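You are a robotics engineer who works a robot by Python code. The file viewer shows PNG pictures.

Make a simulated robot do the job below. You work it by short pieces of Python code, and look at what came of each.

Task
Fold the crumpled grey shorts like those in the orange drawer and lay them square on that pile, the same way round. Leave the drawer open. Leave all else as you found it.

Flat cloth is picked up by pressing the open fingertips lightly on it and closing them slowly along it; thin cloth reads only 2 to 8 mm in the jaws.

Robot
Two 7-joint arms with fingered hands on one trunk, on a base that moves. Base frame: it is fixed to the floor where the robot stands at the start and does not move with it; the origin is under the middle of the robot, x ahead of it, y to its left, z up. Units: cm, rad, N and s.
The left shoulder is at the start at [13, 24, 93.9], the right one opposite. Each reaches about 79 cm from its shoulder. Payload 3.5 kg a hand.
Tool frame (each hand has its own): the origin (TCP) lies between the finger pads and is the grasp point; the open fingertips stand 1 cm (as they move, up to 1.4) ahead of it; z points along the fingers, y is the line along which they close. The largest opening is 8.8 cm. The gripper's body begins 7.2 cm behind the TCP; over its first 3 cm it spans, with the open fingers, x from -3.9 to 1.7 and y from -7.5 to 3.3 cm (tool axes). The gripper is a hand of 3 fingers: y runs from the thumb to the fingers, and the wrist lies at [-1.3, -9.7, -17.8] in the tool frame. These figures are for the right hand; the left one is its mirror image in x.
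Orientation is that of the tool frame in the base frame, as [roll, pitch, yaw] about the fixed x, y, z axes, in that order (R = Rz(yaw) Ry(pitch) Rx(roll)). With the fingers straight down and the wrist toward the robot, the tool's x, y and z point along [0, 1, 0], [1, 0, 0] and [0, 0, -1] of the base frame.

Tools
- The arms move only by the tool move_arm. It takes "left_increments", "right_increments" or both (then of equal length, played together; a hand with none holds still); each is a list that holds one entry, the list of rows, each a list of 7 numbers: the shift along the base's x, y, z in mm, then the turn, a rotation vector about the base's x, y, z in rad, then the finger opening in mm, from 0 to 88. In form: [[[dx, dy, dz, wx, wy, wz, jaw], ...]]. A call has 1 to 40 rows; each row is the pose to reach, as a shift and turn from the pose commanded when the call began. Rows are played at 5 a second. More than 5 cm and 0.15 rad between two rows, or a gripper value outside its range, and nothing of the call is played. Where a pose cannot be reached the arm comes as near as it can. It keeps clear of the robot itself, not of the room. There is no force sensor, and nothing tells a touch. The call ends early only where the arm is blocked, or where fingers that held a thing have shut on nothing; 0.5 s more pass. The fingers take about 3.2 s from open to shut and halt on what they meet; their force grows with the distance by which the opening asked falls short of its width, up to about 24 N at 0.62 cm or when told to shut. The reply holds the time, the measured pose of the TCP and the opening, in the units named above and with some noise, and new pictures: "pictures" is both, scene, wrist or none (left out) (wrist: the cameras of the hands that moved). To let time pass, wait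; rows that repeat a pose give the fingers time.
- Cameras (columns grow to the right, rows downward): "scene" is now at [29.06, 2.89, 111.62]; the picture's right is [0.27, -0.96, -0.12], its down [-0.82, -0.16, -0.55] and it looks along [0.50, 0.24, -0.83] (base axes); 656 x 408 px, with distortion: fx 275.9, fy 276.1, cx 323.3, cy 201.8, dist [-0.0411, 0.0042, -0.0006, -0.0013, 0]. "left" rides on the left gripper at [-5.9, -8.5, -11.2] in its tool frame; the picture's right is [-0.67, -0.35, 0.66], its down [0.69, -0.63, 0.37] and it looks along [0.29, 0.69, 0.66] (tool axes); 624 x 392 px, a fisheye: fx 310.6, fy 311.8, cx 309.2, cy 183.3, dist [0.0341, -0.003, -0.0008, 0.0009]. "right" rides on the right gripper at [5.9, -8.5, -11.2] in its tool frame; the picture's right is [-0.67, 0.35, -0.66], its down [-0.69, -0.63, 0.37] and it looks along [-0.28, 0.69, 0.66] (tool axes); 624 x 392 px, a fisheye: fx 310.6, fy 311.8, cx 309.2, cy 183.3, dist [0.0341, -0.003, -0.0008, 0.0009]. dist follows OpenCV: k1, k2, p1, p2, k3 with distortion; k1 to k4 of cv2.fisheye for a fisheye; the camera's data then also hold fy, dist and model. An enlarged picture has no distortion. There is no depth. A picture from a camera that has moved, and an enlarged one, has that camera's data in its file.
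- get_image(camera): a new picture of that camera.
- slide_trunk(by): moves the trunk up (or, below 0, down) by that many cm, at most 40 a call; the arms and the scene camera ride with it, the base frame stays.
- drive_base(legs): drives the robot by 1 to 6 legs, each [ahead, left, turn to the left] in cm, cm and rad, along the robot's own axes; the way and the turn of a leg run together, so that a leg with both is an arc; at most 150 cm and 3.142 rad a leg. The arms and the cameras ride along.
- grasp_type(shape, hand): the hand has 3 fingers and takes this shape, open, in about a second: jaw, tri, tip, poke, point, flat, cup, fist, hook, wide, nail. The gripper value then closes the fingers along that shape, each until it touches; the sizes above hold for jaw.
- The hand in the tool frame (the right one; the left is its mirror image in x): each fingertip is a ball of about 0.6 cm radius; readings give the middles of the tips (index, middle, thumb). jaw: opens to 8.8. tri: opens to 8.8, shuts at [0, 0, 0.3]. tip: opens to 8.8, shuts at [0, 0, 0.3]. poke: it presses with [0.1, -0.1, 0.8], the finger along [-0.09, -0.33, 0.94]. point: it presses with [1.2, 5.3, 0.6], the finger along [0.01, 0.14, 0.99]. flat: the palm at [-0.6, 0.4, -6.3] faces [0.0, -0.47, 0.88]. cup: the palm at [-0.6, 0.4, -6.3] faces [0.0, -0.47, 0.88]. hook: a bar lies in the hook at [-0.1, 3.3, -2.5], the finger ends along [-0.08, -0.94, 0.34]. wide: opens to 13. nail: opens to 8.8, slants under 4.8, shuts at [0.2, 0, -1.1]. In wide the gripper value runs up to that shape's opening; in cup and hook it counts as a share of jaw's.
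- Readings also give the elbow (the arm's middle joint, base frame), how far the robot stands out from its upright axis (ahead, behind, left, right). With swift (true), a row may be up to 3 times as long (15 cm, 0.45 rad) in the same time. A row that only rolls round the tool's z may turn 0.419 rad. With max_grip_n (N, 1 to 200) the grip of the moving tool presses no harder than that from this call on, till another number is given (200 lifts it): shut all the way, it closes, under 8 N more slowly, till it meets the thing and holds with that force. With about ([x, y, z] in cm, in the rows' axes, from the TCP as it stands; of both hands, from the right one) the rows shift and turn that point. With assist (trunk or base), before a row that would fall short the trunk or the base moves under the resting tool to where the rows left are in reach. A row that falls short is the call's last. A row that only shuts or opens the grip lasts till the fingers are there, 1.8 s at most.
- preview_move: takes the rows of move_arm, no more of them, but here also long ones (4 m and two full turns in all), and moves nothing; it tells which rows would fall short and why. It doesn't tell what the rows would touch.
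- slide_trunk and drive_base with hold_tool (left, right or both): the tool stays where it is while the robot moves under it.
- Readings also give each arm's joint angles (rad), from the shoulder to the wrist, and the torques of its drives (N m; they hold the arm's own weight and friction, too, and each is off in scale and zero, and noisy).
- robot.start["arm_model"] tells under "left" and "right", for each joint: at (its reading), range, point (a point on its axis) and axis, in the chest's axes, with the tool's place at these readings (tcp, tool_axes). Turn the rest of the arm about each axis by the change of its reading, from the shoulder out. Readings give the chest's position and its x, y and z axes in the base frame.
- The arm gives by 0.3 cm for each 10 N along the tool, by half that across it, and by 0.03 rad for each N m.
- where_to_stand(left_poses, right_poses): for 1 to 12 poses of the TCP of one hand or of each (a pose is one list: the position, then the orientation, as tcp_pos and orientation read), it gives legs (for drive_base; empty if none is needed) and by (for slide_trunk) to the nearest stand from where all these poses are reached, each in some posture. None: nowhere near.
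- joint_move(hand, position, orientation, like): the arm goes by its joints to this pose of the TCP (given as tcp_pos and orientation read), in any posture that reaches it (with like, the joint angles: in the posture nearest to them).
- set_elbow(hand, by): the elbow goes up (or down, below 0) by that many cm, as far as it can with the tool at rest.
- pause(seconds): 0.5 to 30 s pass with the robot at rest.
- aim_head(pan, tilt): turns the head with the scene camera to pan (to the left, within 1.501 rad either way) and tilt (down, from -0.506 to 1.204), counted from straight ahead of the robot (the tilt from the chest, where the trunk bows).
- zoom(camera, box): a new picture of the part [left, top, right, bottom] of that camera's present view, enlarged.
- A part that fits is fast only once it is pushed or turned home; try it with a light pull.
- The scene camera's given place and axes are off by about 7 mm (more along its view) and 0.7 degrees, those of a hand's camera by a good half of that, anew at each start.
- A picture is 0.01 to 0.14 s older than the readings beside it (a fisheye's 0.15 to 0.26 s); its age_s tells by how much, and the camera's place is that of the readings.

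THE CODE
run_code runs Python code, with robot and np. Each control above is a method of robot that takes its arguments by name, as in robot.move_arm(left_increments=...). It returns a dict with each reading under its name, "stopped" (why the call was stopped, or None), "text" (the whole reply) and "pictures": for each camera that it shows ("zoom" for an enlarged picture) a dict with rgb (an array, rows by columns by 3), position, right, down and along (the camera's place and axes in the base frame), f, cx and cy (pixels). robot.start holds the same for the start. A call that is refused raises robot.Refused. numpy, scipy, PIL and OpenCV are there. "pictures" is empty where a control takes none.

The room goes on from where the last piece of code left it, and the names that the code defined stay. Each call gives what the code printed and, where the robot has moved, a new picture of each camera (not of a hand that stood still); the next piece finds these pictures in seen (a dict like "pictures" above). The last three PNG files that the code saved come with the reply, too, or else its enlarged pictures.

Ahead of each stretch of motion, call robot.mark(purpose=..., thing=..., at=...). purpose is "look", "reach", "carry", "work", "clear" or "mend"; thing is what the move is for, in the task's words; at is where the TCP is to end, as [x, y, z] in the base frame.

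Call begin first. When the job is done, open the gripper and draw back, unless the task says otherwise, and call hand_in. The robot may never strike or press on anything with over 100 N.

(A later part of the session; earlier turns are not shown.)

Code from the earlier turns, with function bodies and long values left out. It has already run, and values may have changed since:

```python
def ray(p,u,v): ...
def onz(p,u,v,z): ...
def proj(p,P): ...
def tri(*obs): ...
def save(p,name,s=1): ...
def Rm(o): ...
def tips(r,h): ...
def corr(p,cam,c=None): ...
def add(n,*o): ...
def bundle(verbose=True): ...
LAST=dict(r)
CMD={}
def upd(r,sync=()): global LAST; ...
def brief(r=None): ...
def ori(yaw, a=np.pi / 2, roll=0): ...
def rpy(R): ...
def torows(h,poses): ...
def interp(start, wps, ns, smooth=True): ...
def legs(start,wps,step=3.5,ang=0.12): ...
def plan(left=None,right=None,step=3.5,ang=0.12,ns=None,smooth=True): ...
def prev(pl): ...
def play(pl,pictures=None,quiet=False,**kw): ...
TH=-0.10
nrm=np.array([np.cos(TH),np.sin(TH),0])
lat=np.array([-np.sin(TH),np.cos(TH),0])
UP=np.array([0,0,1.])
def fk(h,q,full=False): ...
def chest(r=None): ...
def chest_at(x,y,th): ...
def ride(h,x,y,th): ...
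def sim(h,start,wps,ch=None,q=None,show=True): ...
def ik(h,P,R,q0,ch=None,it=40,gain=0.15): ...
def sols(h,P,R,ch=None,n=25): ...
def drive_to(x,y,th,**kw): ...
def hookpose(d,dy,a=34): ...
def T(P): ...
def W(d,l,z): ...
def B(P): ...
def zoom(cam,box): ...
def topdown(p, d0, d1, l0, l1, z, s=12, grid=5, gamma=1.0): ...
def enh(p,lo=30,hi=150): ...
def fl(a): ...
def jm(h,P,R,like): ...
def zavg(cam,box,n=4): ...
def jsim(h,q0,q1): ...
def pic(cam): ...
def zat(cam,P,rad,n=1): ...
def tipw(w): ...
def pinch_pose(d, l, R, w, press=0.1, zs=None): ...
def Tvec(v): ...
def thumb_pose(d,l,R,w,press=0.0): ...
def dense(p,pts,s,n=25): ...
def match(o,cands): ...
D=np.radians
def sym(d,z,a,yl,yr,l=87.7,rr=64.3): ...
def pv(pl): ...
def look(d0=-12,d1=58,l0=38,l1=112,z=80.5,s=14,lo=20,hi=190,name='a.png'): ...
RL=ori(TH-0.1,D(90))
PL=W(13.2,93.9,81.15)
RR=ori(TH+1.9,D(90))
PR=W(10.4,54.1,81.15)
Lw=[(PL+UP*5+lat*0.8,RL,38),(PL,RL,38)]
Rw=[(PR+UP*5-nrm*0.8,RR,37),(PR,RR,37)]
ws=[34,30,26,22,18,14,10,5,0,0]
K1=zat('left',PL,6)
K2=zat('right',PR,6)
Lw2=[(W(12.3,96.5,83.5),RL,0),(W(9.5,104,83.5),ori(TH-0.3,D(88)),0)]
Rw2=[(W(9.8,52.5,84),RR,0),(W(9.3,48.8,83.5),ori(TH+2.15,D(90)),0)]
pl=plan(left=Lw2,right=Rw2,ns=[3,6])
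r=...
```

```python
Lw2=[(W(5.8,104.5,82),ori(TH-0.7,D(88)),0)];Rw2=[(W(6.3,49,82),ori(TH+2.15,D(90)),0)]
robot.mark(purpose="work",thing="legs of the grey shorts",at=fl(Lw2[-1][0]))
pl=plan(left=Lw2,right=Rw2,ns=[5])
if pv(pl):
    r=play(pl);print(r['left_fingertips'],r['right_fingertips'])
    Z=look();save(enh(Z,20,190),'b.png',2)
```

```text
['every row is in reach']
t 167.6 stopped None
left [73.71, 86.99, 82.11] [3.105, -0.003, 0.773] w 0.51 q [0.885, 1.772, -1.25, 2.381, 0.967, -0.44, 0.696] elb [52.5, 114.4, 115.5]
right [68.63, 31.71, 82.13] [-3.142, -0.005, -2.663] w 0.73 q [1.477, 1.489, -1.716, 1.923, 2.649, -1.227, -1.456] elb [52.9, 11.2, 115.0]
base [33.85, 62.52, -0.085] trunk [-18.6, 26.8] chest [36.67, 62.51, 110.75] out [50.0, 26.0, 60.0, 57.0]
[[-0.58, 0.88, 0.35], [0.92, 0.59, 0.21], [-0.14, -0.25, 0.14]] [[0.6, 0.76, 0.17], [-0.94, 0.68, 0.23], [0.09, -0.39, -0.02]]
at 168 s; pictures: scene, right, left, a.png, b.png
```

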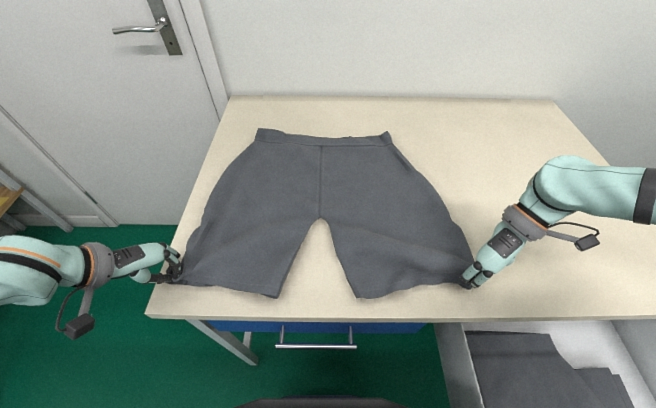

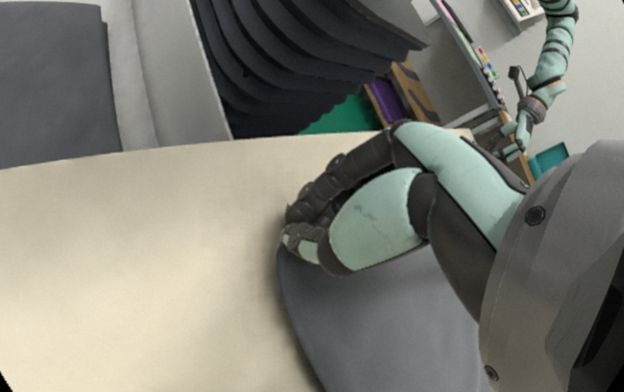

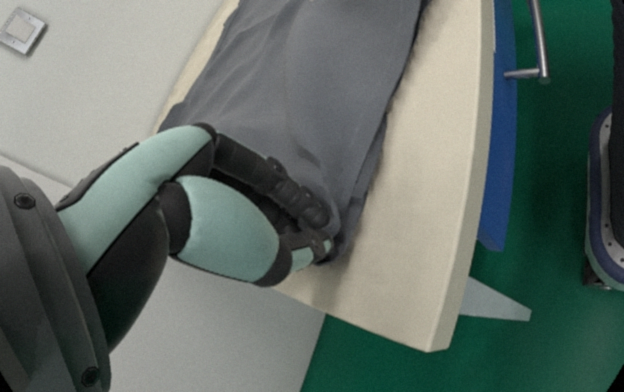

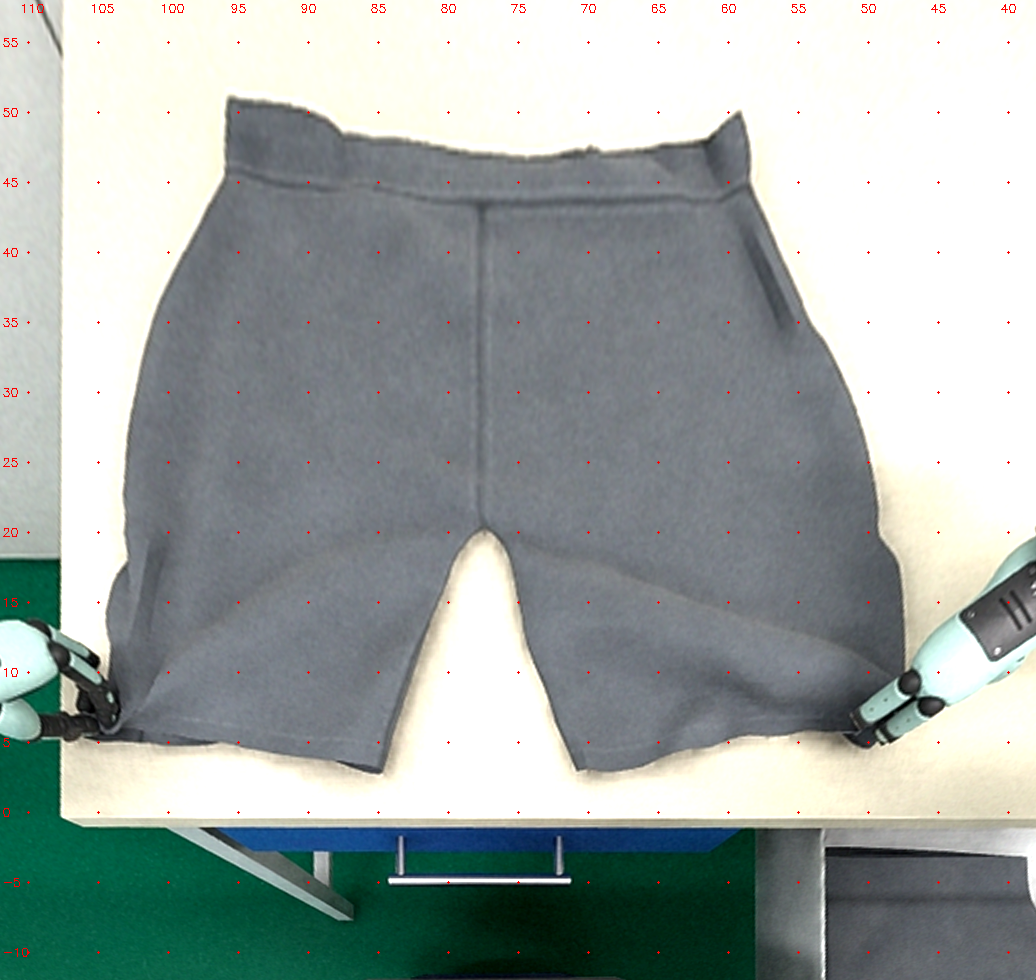

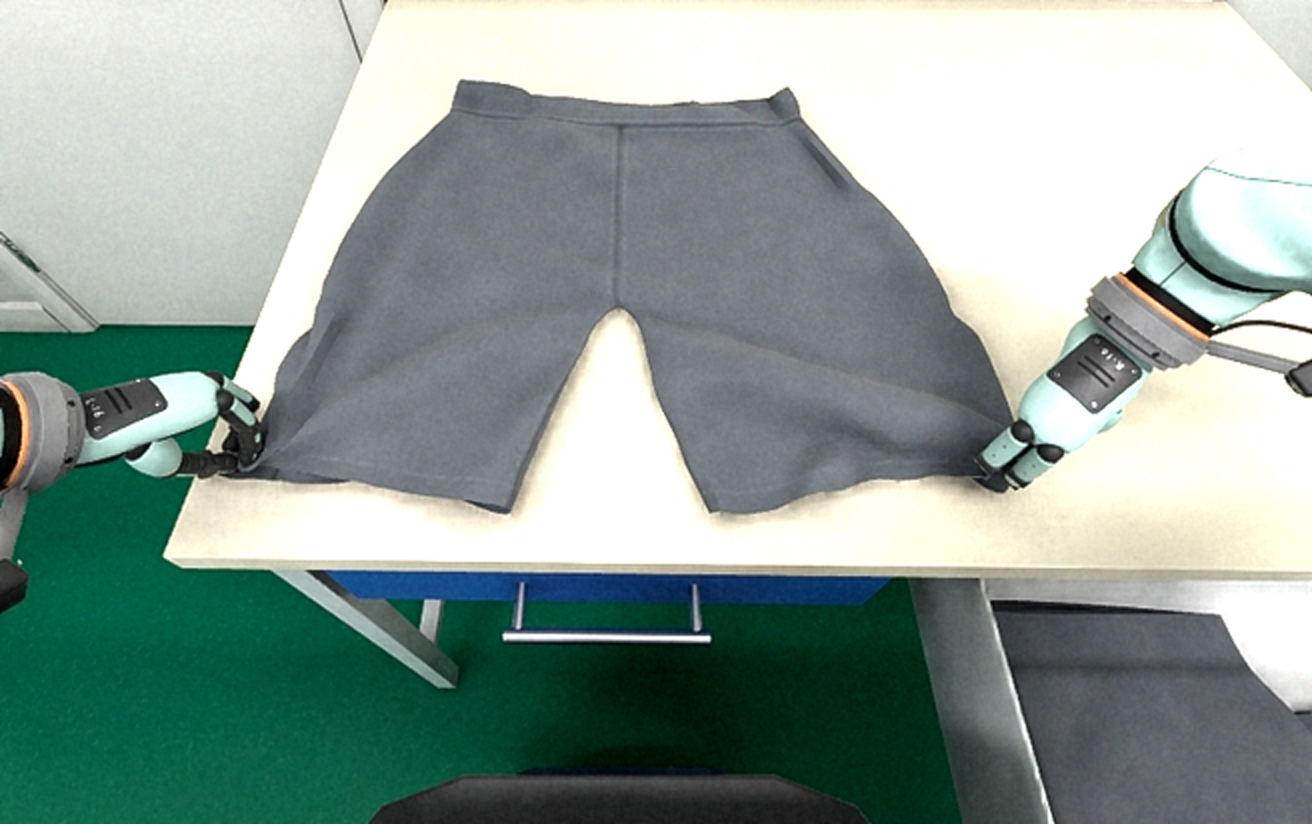

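```python
pL,RL,_=CMD['left'];pR,RR,_=CMD['right']
RRb=ori(TH+2.3,D(90))
Lw=[(W(5.6,104.5,81.6),RL,16),(W(5.4,104.6,81.6),RL,34),(W(6,104.6,86),RL,40),(W(26,102,95),ori(TH-0.6,D(80)),48)]
Rw=[(W(6.0,49,81.6),RRb,16),(W(5.4,49,81.6),RRb,34),(W(6,48.6,86),RRb,40),(W(12,46,95),ori(TH+1.5,D(88)),48)]
robot.mark(purpose="clear",thing="hem corners of the grey shorts",at=fl(Lw[-1][0]))
pl=plan(left=Lw,right=Rw,ns=[3,3,2,7])
if pv(pl):
    r=play(pl)
    Z=look();save(enh(Z,20,190),'b.png',2)
```

```text
['every row is in reach']
t 171.8 stopped None
left [93.59, 82.5, 95.01] [2.962, 0.002, 0.874] w 4.71 q [1.323, 1.436, -1.133, 1.829, 1.719, -0.749, 0.344] elb [62.2, 109.8, 113.8]
right [74.05, 28.18, 95.02] [3.107, -0.004, 2.967] w 4.77 q [1.676, 1.738, -1.635, 1.904, 2.787, -1.19, -0.97] elb [46.5, 10.1, 119.7]
base [33.85, 62.52, -0.085] trunk [-18.6, 26.8] chest [36.64, 62.48, 110.88] out [63.0, 26.0, 56.0, 59.0]
at 172 s; pictures: scene, right, left, a.png, b.png
```

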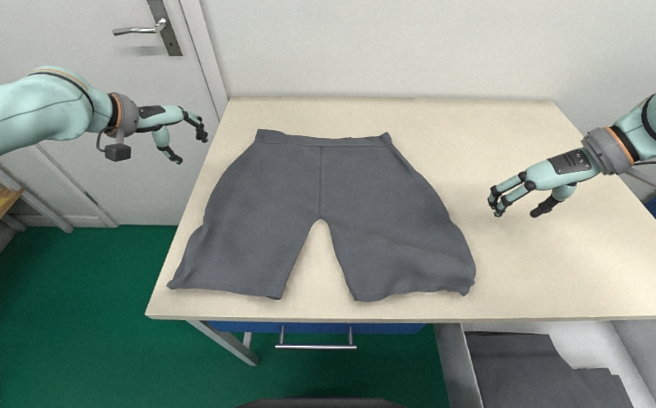

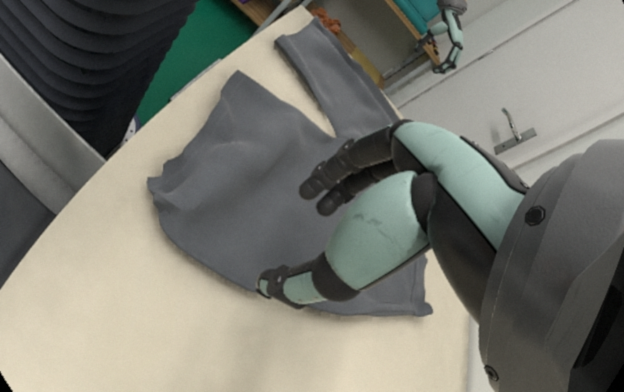

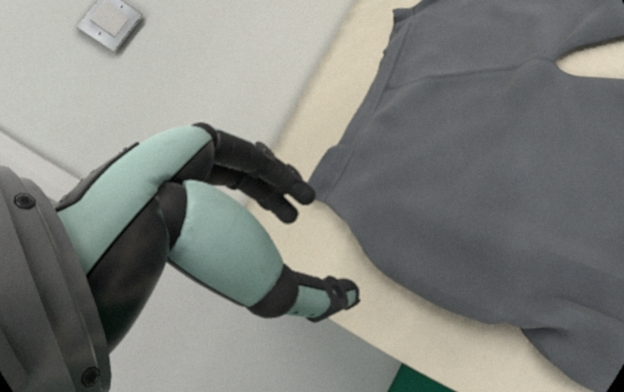

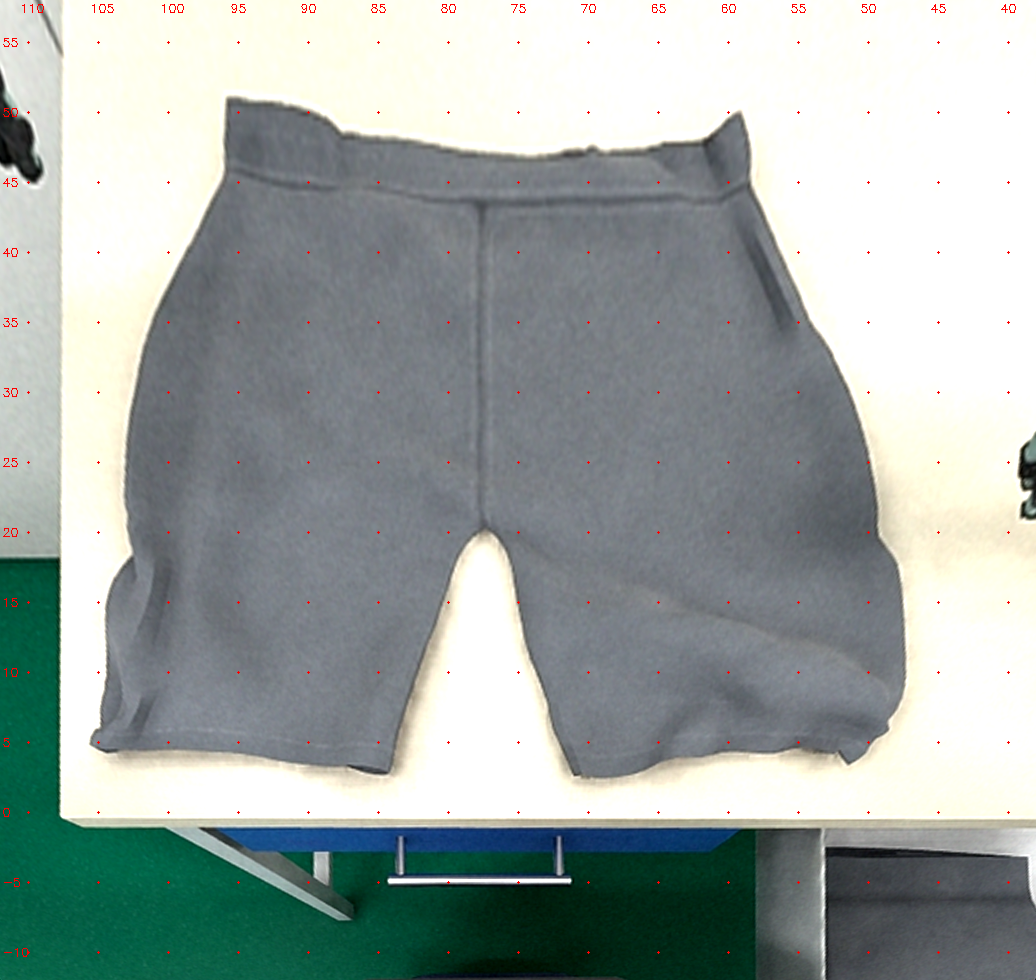

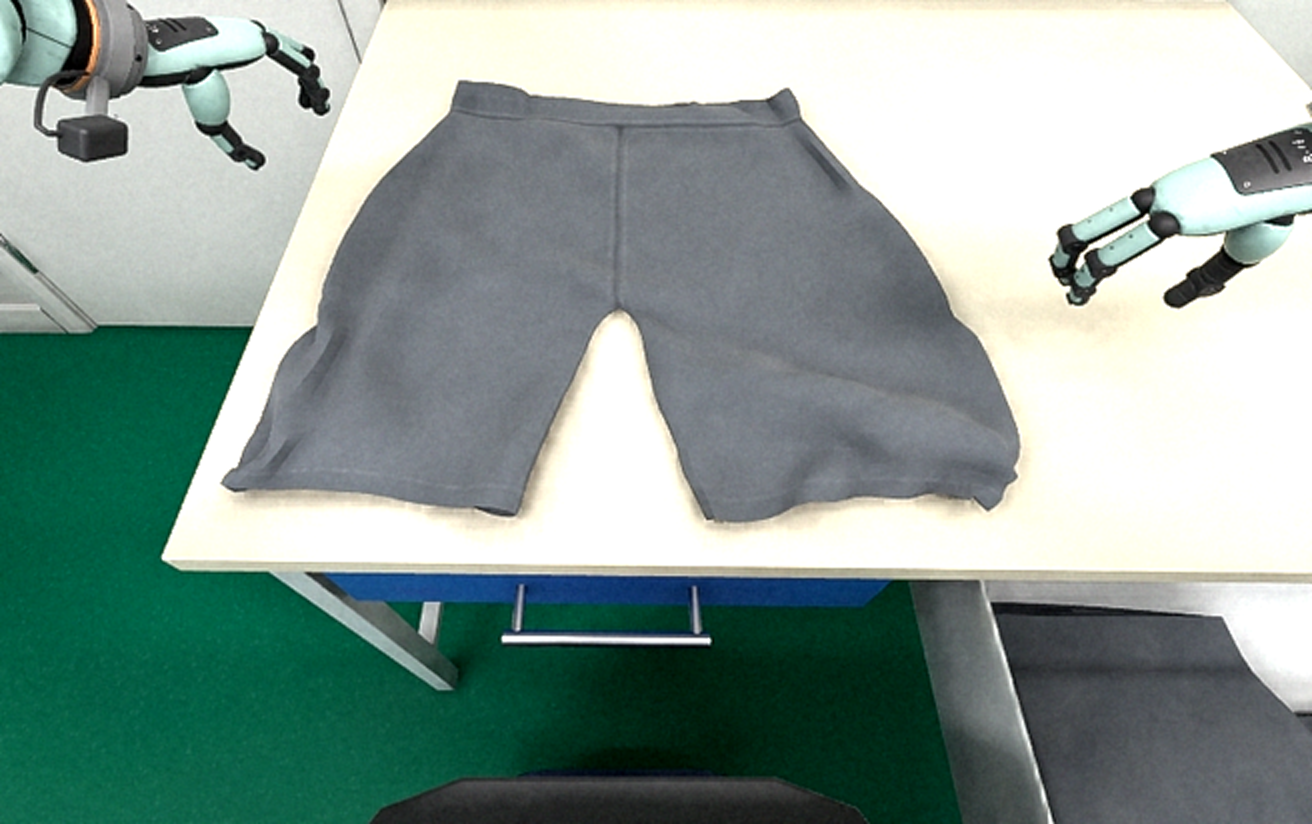

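```python
K2=zat('right',W(9,55,81),11,2);K4=zat('scene',W(8,56,81),12,2);K3=zat('scene',W(11,98,81),12,2)
save(enh(K2,30,150),'a.png',1.5);save(enh(K4,30,150),'b.png',2);save(enh(K3,30,150),'c.png',2)
```

```text
at 172 s; pictures: a.png, b.png, c.png
```

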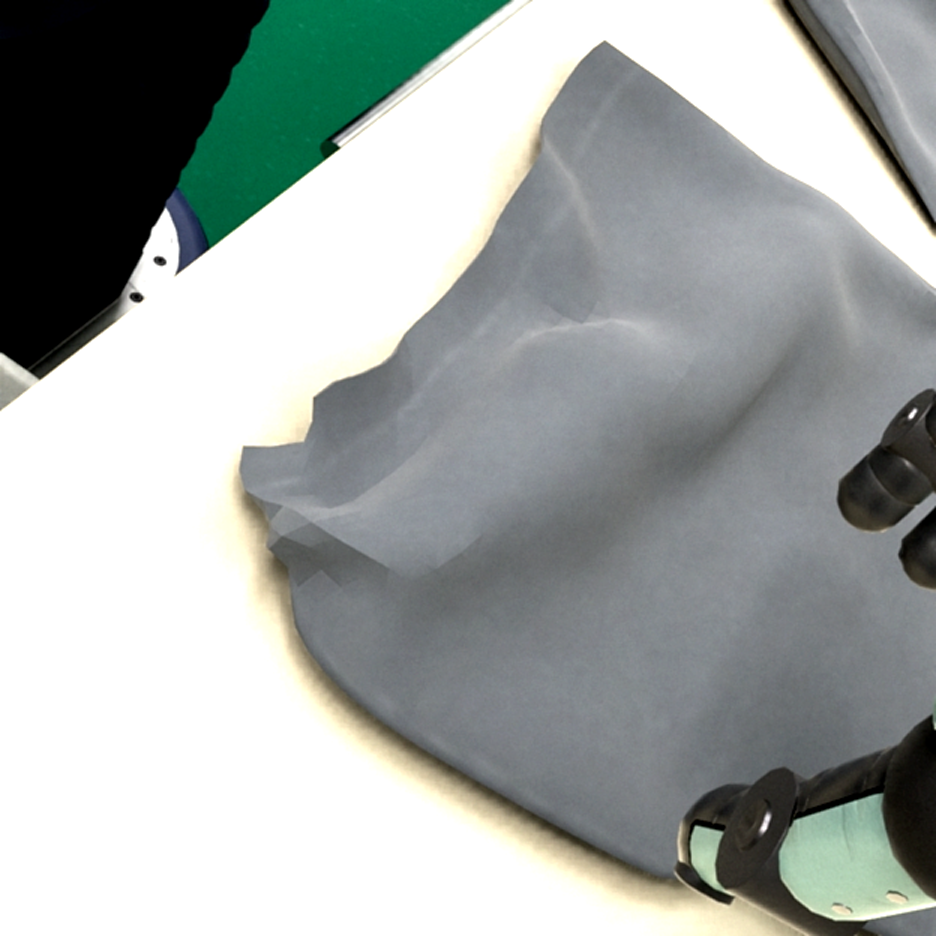

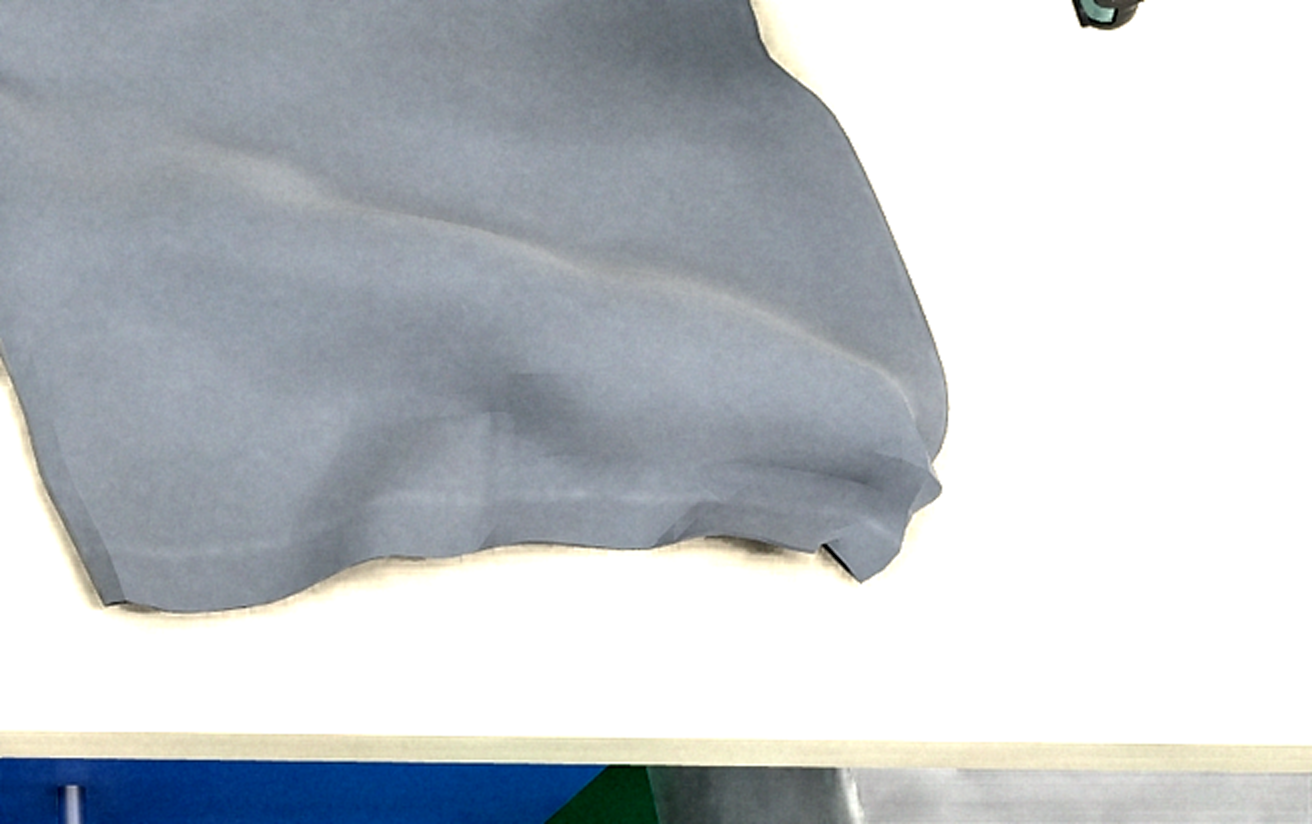

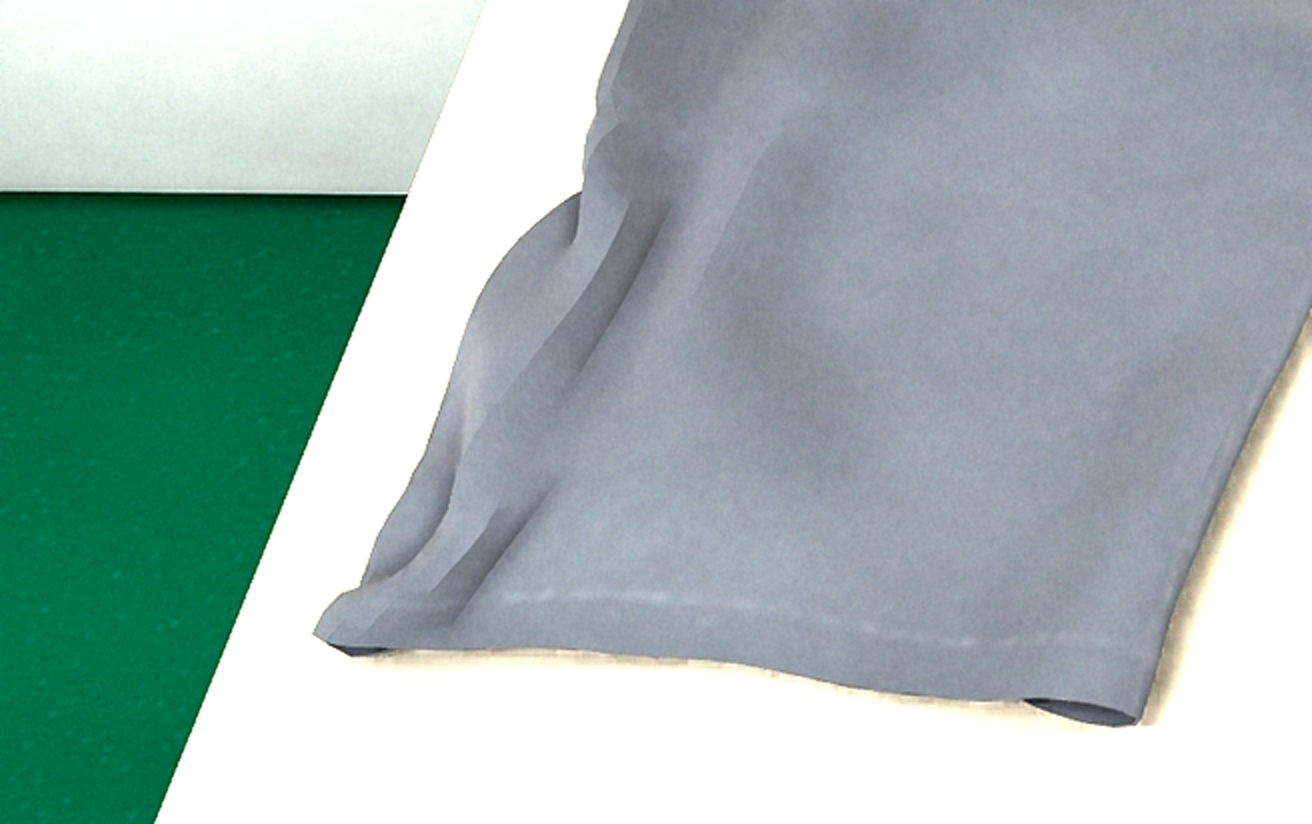

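```python
RLp=ori(TH-1.1,D(90));RRs=ori(TH+1.15,D(90))
Lw=[(W(12,78,91),ori(TH-1.0,D(88)),25),(W(8,68.5,85),RLp,20),(W(8,68.2,81.05),RLp,20)]
Rw=[(W(10,52,91),ori(TH+1.3,D(90)),25),(W(8.3,56,85),RRs,20),(W(8,56,81.3),RRs,20)]
Rs=[(W(5.5,51.5,81.25),RRs,20),(W(2.2,45.5,81.25),RRs,20)]
pl=plan(left=Lw,right=Rw,ns=[8,4,4])
robot.mark(purpose="reach",thing="right leg of the grey shorts",at=fl(Rw[-1][0]))
if pv(plan(left=Lw+[Lw[-1]]*2,right=Rw+Rs,ns=[8,4,4,5,6])):
    r=play(pl)
    robot.mark(purpose="work",thing="right leg of the grey shorts",at=fl(Rs[-1][0]))
    r=play(plan(right=Rs,ns=[5,6]))
    Z=look();save(enh(Z,20,190),'b.png',2)
```

```text
['every row is in reach']
t 175.5 stopped None
left [72.3, 50.63, 81.17] [3.138, 0.002, 0.375] w 2.09 q [1.419, 0.546, -1.405, 1.967, 1.121, -1.131, 1.077] elb [73.6, 88.5, 102.8]
right [71.09, 38.45, 81.4] [3.142, -0.002, 2.625] w 2.05 q [1.634, 1.511, -1.953, 2.255, 1.492, -0.356, 0.01] elb [52.8, 11.4, 116.5]
base [33.85, 62.52, -0.085] trunk [-18.6, 26.8] chest [36.79, 62.38, 110.43] out [45.0, 26.0, 35.0, 57.0]
t 178.3 stopped None
left [72.29, 50.62, 81.22] [3.138, 0.002, 0.377] w 1.72 q [1.419, 0.546, -1.403, 1.965, 1.122, -1.131, 1.075] elb [73.6, 88.5, 102.8]
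right [64.29, 28.55, 81.25] [3.14, -0.002, 2.616] w 2.11 q [1.457, 1.892, -1.939, 2.281, 2.217, -0.408, -0.96] elb [41.5, 9.2, 118.2]
base [33.85, 62.52, -0.085] trunk [-18.6, 26.8] chest [36.74, 62.36, 110.42] out [45.0, 26.0, 35.0, 60.0]
at 178 s; pictures: scene, right, left, a.png, b.png
```

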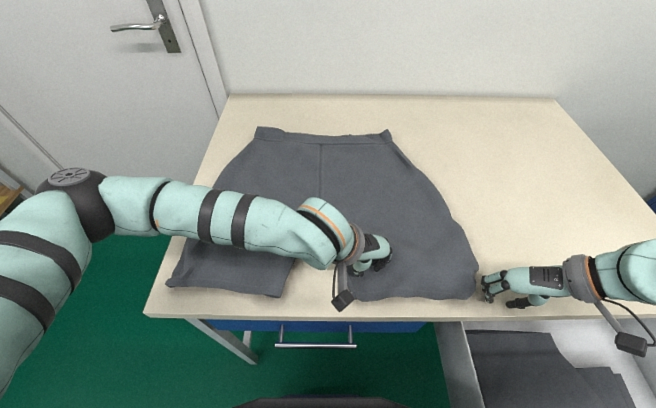

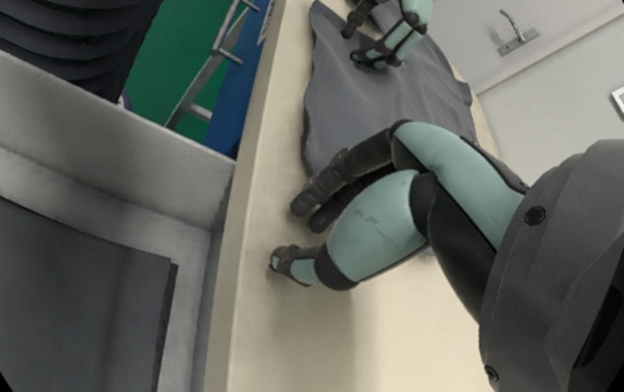

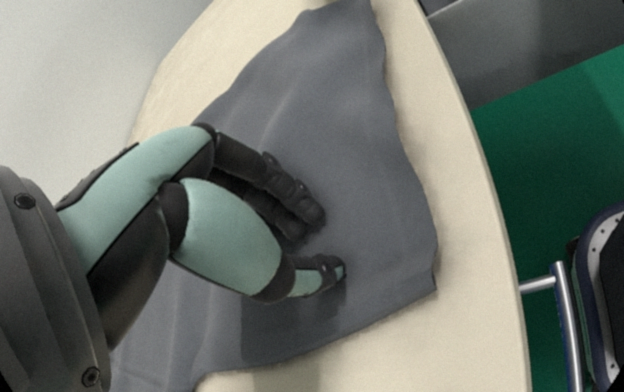

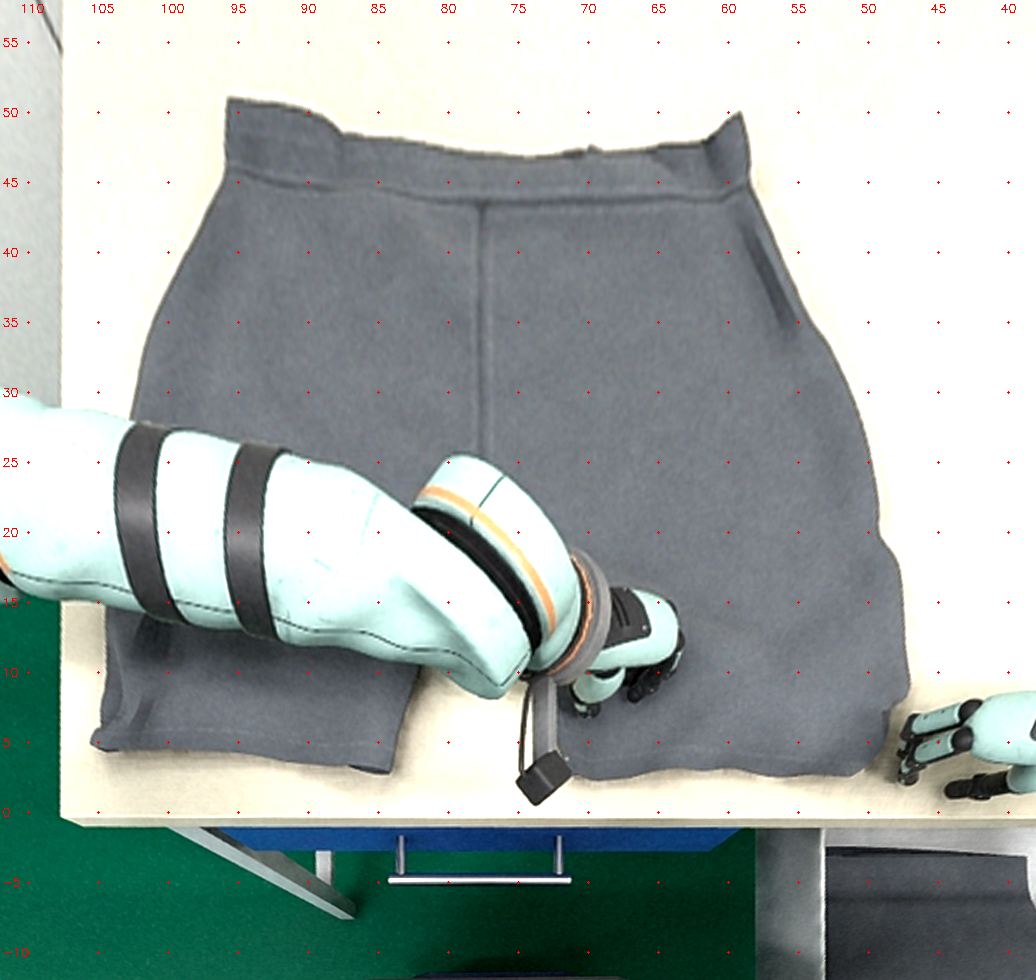

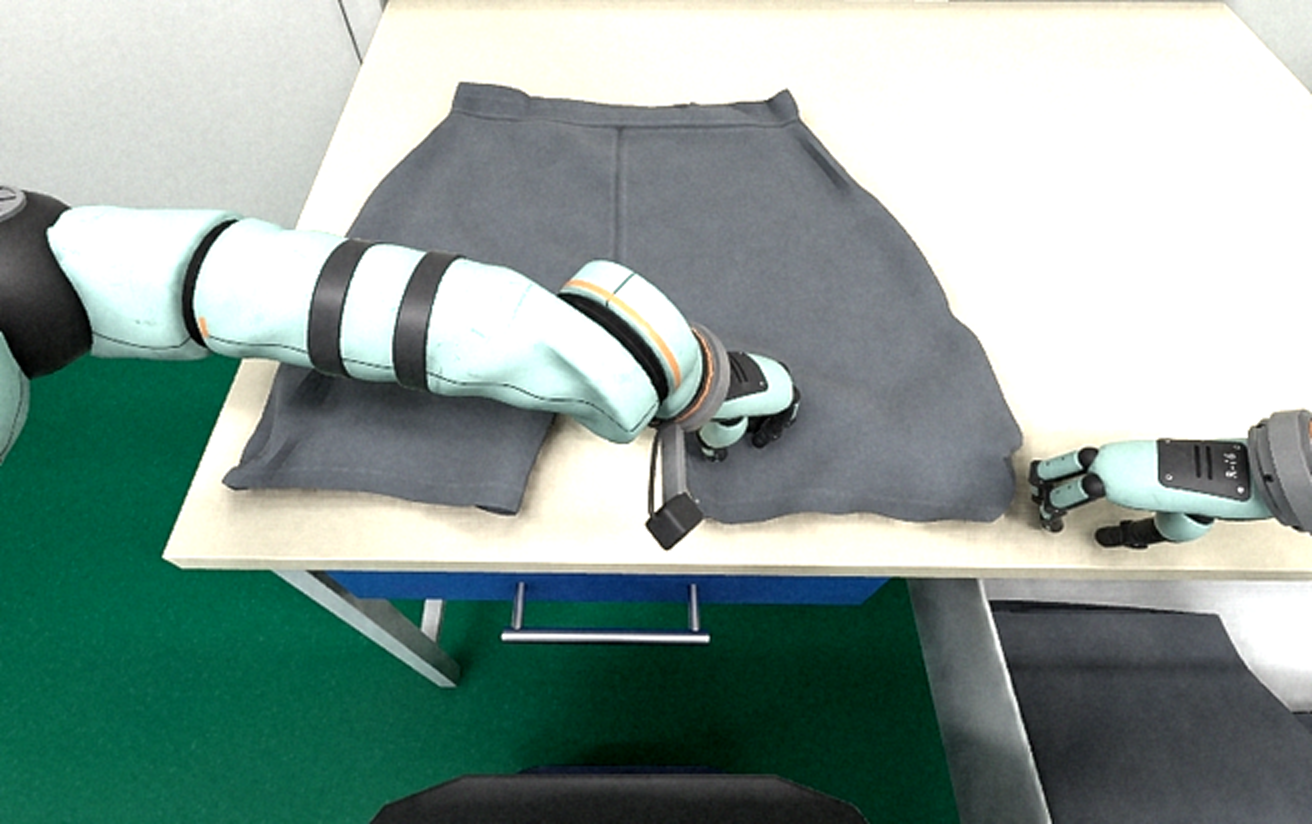

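```python
K4=zat('scene',W(6,51,80.5),7,2);K1=zat('left',W(6,51,80.5),7,2);K2=zoom('right',[270,110,380,220])
save(enh(K4,30,170),'a.png',2);save(enh(K1,30,170),'b.png',1.5);save(enh(K2,10,170),'c.png',1.3)
```

```text
at 178 s; pictures: a.png, b.png, c.png
```

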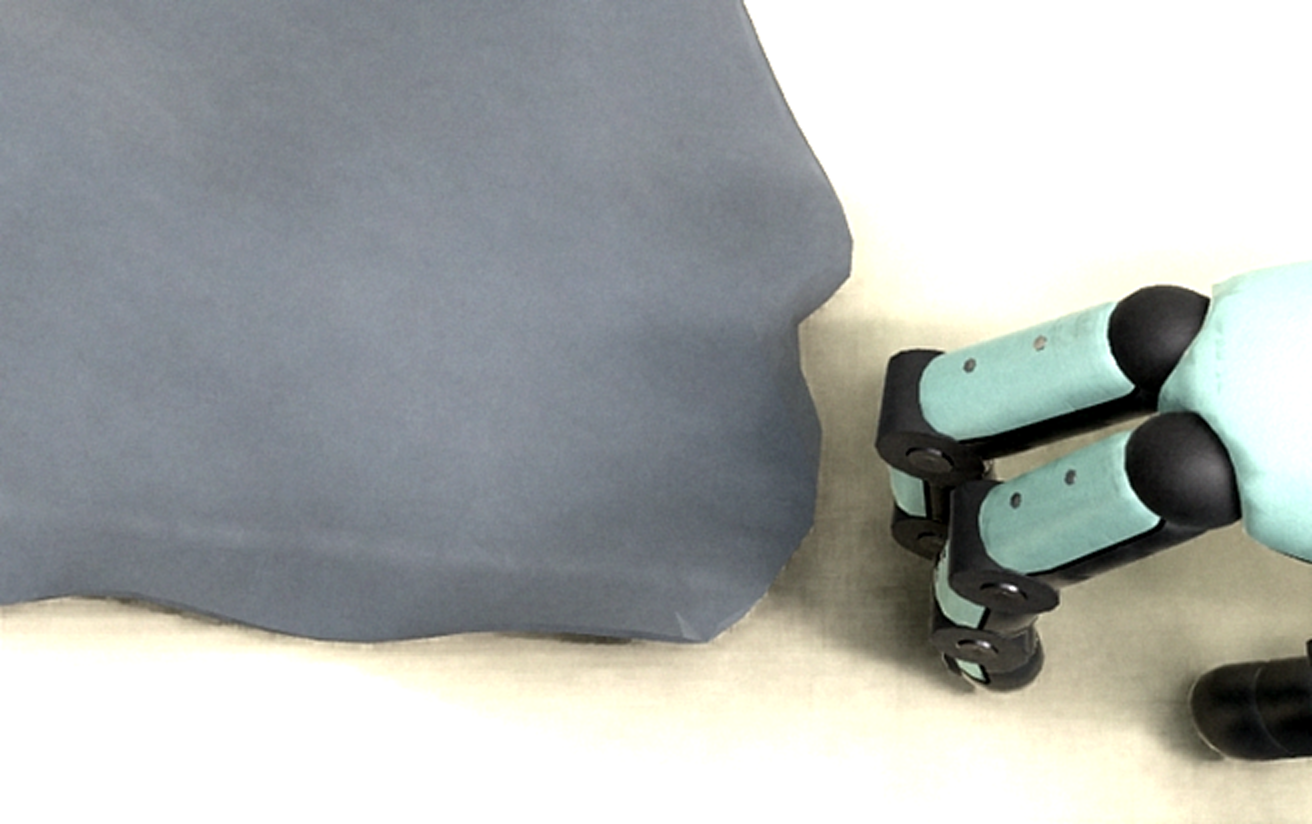

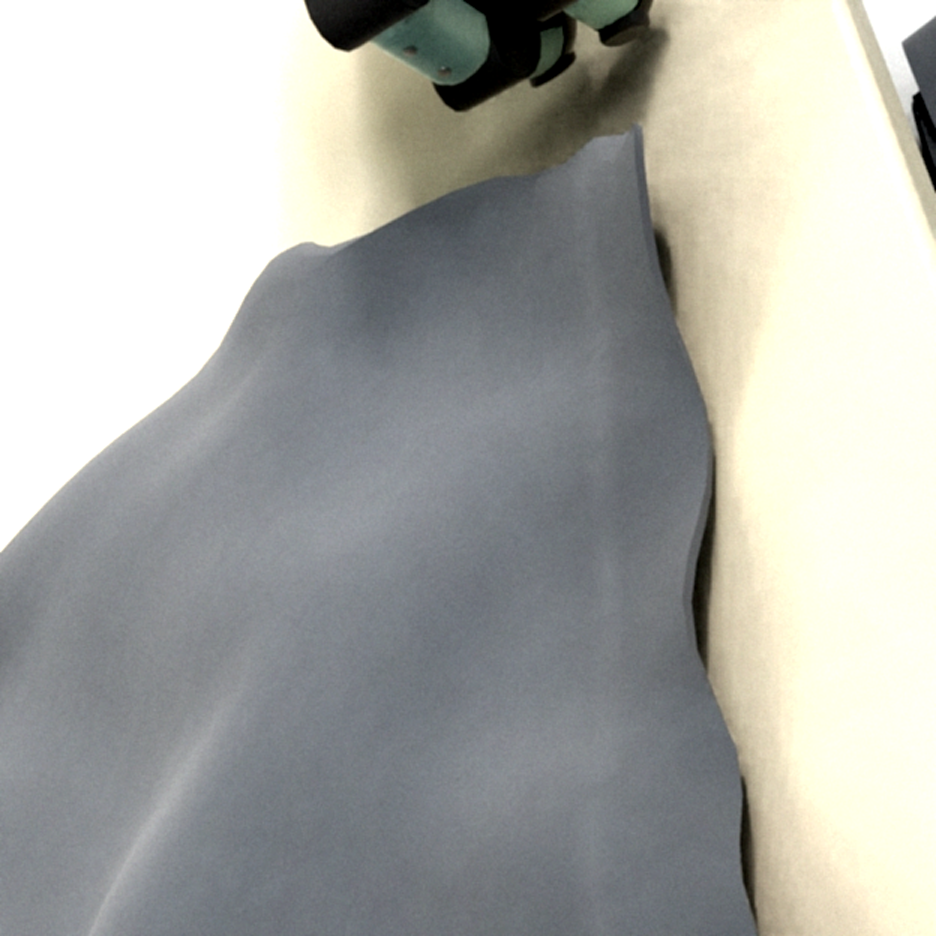

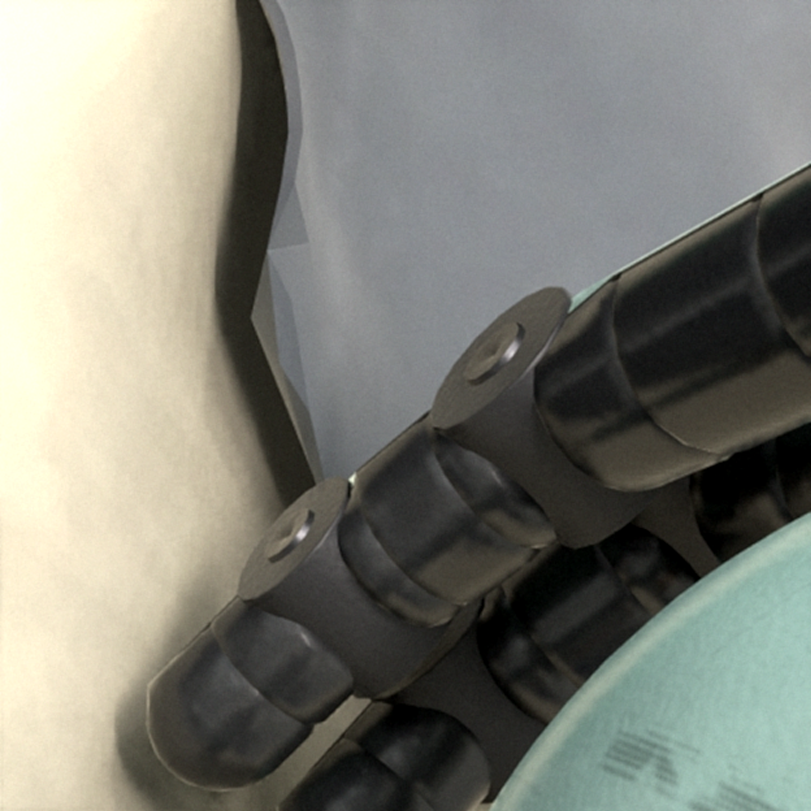

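```python
LK=[(W(45.2,93.5,81.2),ori(TH-0.1,D(88)),0),(W(43.3,77.4,92.5),ori(TH-0.5,D(65)),0),(W(43.3,62,83),ori(TH-0.7,D(55)),0)]
RK=[(W(6.5,101.3,81.2),ori(TH+1.35,D(90)),0),(W(6.8,77.4,97),ori(TH+1.35,D(60)),0),(W(6.8,55.5,83),ori(TH+1.45,D(50)),0)]
def wrist(h,p,R): return p+R@np.array([1.3 if h=='left' else -1.3,-9.7,-17.8])
for dd,ll,yaw in [(-31.4,76.2,0),(-26,76.2,0),(-28,76.5,-0.25),(-27,77,-0.2),(-28,77,-0.35)]:
    st=W(dd,ll,0);ch=chest_at(st[0],st[1],TH+yaw);out=[]
    for h,K in(('left',LK),('right',RK)):
        sh=ch[0]+ch[1]@np.array([3.7,24 if h=='left' else -24,0]);out.append([round(float(np.linalg.norm(wrist(h,p,R)-sh)),1) for p,R,_ in K])
    print(dd,ll,yaw,out)
K2=zoom('right',[0,0,260,200]);save(enh(K2,0,140),'a.png',1.5)
K1=zoom('left',[520,100,624,392]);save(enh(K1,0,140),'b.png',1.2)
print(robot.where_to_stand(left_poses=[[*fl(p),*fl(rpy(R))] for p,R,_ in LK],right_poses=[[*fl(p),*fl(rpy(R))] for p,R,_ in RK])['text'])
```

```text
-31.4 76.2 0 [[61.1, 56.4, 63.3], [50.9, 30.3, 39.5]]
-26 76.2 0 [[55.8, 51.2, 58.6], [47.8, 25.2, 35.5]]
-28 76.5 -0.25 [[52.0, 47.1, 54.6], [53.0, 33.1, 41.5]]
-27 77 -0.2 [[52.2, 47.5, 55.1], [51.2, 30.8, 39.9]]
-28 77 -0.35 [[49.9, 44.9, 52.4], [54.2, 35.4, 43.7]]
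legs: None
by: None
at 178 s; pictures: scene, a.png, b.png
```

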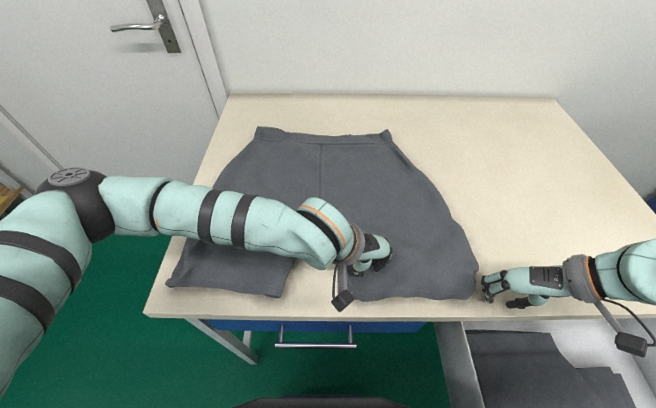

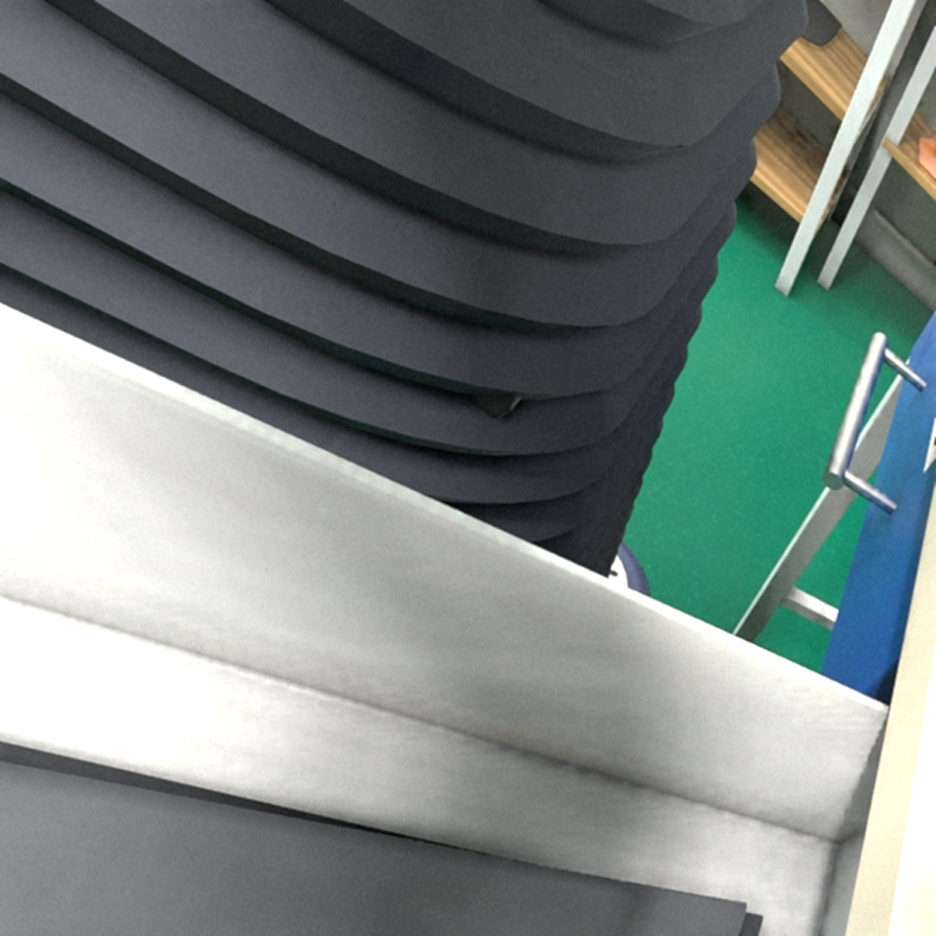

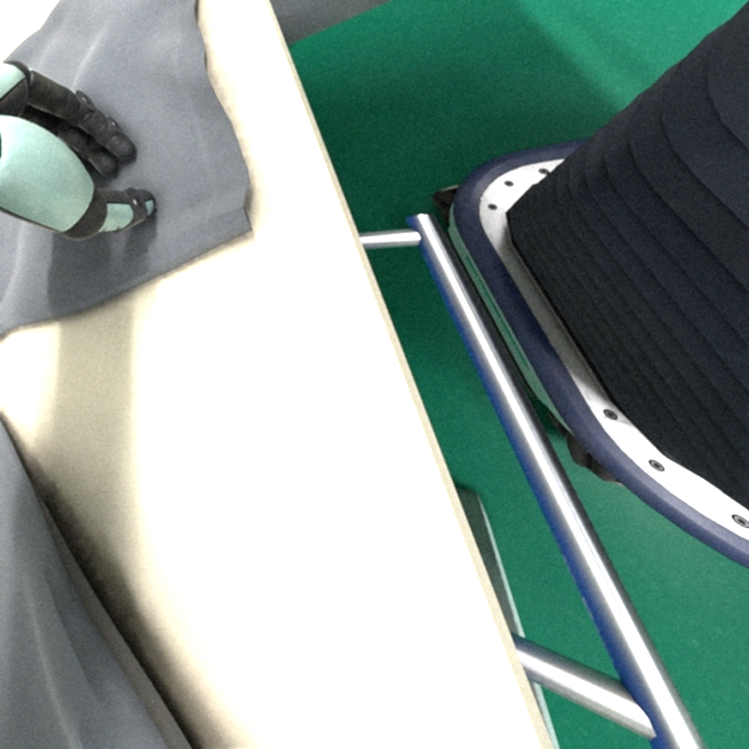

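```python
print(T(K2['position']),T(K1['position']))
for (u,v) in[(690,145),(650,240),(635,325),(600,395),(805,20),(780,90),(735,210),(400,110),(100,20),(0,75)]:
    print((u,v),[B(onz(K2,u/1.5,v/1.5,z)) for z in(80,70,60)])
for (u,v) in[(510,215),(512,245),(610,395),(745,510),(745,5),(640,105)]:
    print((u,v),[B(onz(K1,u/1.2,v/1.2,z)) for z in(20,30,60,75)])
print(T(tri((K2,833/1.5,483/1.5),(K1,420/1.2,216/1.2))[0]))
print(T(tri((K2,612/1.5,572/1.5),(K1,492/1.2,207/1.2))[0]))
```

```text
[-6.96 39.47 92.81] [-1.2  72.83 92.2 ]
(690, 145) [array([ 19.17, -10.8 ,  80.  ]), array([15.49,  9.74, 70.  ]), array([11.81, 30.28, 60.  ])]
(650, 240) [array([ 19.89, -16.66,  80.  ]), array([16.77, -0.71, 70.  ]), array([13.65, 15.24, 60.  ])]
(635, 325) [array([ 20.7 , -20.26,  80.  ]), array([18.21, -7.11, 70.  ]), array([15.72,  6.03, 60.  ])]
(600, 395) [array([ 20.94, -23.21,  80.  ]), array([ 18.64, -12.37,  70.  ]), array([16.33, -1.52, 60.  ])]
(805, 20) [array([19.11,  6.09, 80.  ]), array([15.38, 39.82, 70.  ]), array([11.65, 73.54, 60.  ])]
(780, 90) [array([19.98, -2.15, 80.  ]), array([16.92, 25.14, 70.  ]), array([13.87, 52.43, 60.  ])]
(735, 210) [array([ 20.98, -12.21,  80.  ]), array([18.72,  7.22, 70.  ]), array([16.45, 26.65, 60.  ])]
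(400, 110) [array([ 15.43, -18.48,  80.  ]), array([ 8.82, -3.95, 70.  ]), array([ 2.21, 10.58, 60.  ])]
(100, 20) [array([ 12.79, -21.44,  80.  ]), array([ 4.12, -9.22, 70.  ]), array([-4.54,  3.01, 60.  ])]
(0, 75) [array([ 13.07, -23.87,  80.  ]), array([  4.61, -13.54,  70.  ]), array([-3.84, -3.21, 60.  ])]
(510, 215) [array([ 15.94, -11.89,  20.  ]), array([ 17.91, -10.78,  30.  ]), array([23.82, -7.42, 60.  ]), array([26.77, -5.75, 75.  ])]
(512, 245) [array([17.55, -7.9 , 20.  ]), array([19.29, -7.33, 30.  ]), array([24.53, -5.64, 60.  ]), array([27.15, -4.79, 75.  ])]
(610, 395) [array([17.28,  8.43, 20.  ]), array([19.06,  6.73, 30.  ]), array([24.41,  1.64, 60.  ]), array([27.09, -0.9 , 75.  ])]
(745, 510) [array([13.47, 16.24, 20.  ]), array([15.78, 13.46, 30.  ]), array([22.71,  5.12, 60.  ]), array([26.18,  0.96, 75.  ])]
(745, 5) [array([-13.78, -33.53,  20.  ]), array([ -7.7 , -29.42,  30.  ]), array([ 10.56, -17.07,  60.  ]), array([ 19.69, -10.9 ,  75.  ])]
(640, 105) [array([ -1.19, -23.85,  20.  ]), array([  3.15, -21.08,  30.  ]), array([ 16.18, -12.75,  60.  ]), array([22.69, -8.59, 75.  ])]
[-2.67 69.71 68.29]
[-9.51 67.75 53.47]
at 178 s; pictures: none, as the robot has not moved
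```

```python
pL,RL,_=CMD['left'];pR,RR,_=CMD['right']
robot.mark(purpose="clear",thing="right leg of the grey shorts",at=fl(W(20,90,92)))
pl=plan(left=[(pL+UP*4,RL,24),(W(22,92,92),ori(TH-0.45,D(88)),42)],right=[(pR+UP*4,RR,24),(W(10,58,91),ori(TH+1.3,D(90)),42)],ns=[2,8])
if pv(pl): r=play(pl,quiet=True)
robot.mark(purpose="reach",thing="left waist and hem corners of the grey shorts",at=fl(LK[0][0]))
st=W(-27.5,77,0);drive_to(st[0],st[1],TH-0.22);CMD['left'][2]=CMD['right'][2]=42
print(T([*LAST['robot x, y, heading'][:2],0]))
Lw=[(W(40,95,90),ori(TH-0.15,D(86)),42),(LK[0][0]+UP*4,LK[0][1],42)]+LK
Rw=[(W(8,90,91),ori(TH+1.35,D(90)),42),(RK[0][0]+UP*4,RK[0][1],42)]+RK
pl=plan(left=Lw,right=Rw,ns=[9,4,3,9,9]);pv(pl)
q=sim('left',CMD['left'],Lw);q=sim('right',CMD['right'],Rw)
```

```text
['every row is in reach']
Traceback (most recent call last):
  File "code85", line 5, in <module>
    if pv(pl): r=play(pl,quiet=True)
                 ~~~~^^^^^^^^^^^^^^^
  File "code9", line 52, in play
    r=robot.move_arm(**a,**kw);upd(r)
Refused: row 9 steps farther than a row can; nothing moved
at 178 s; pictures: scene
```

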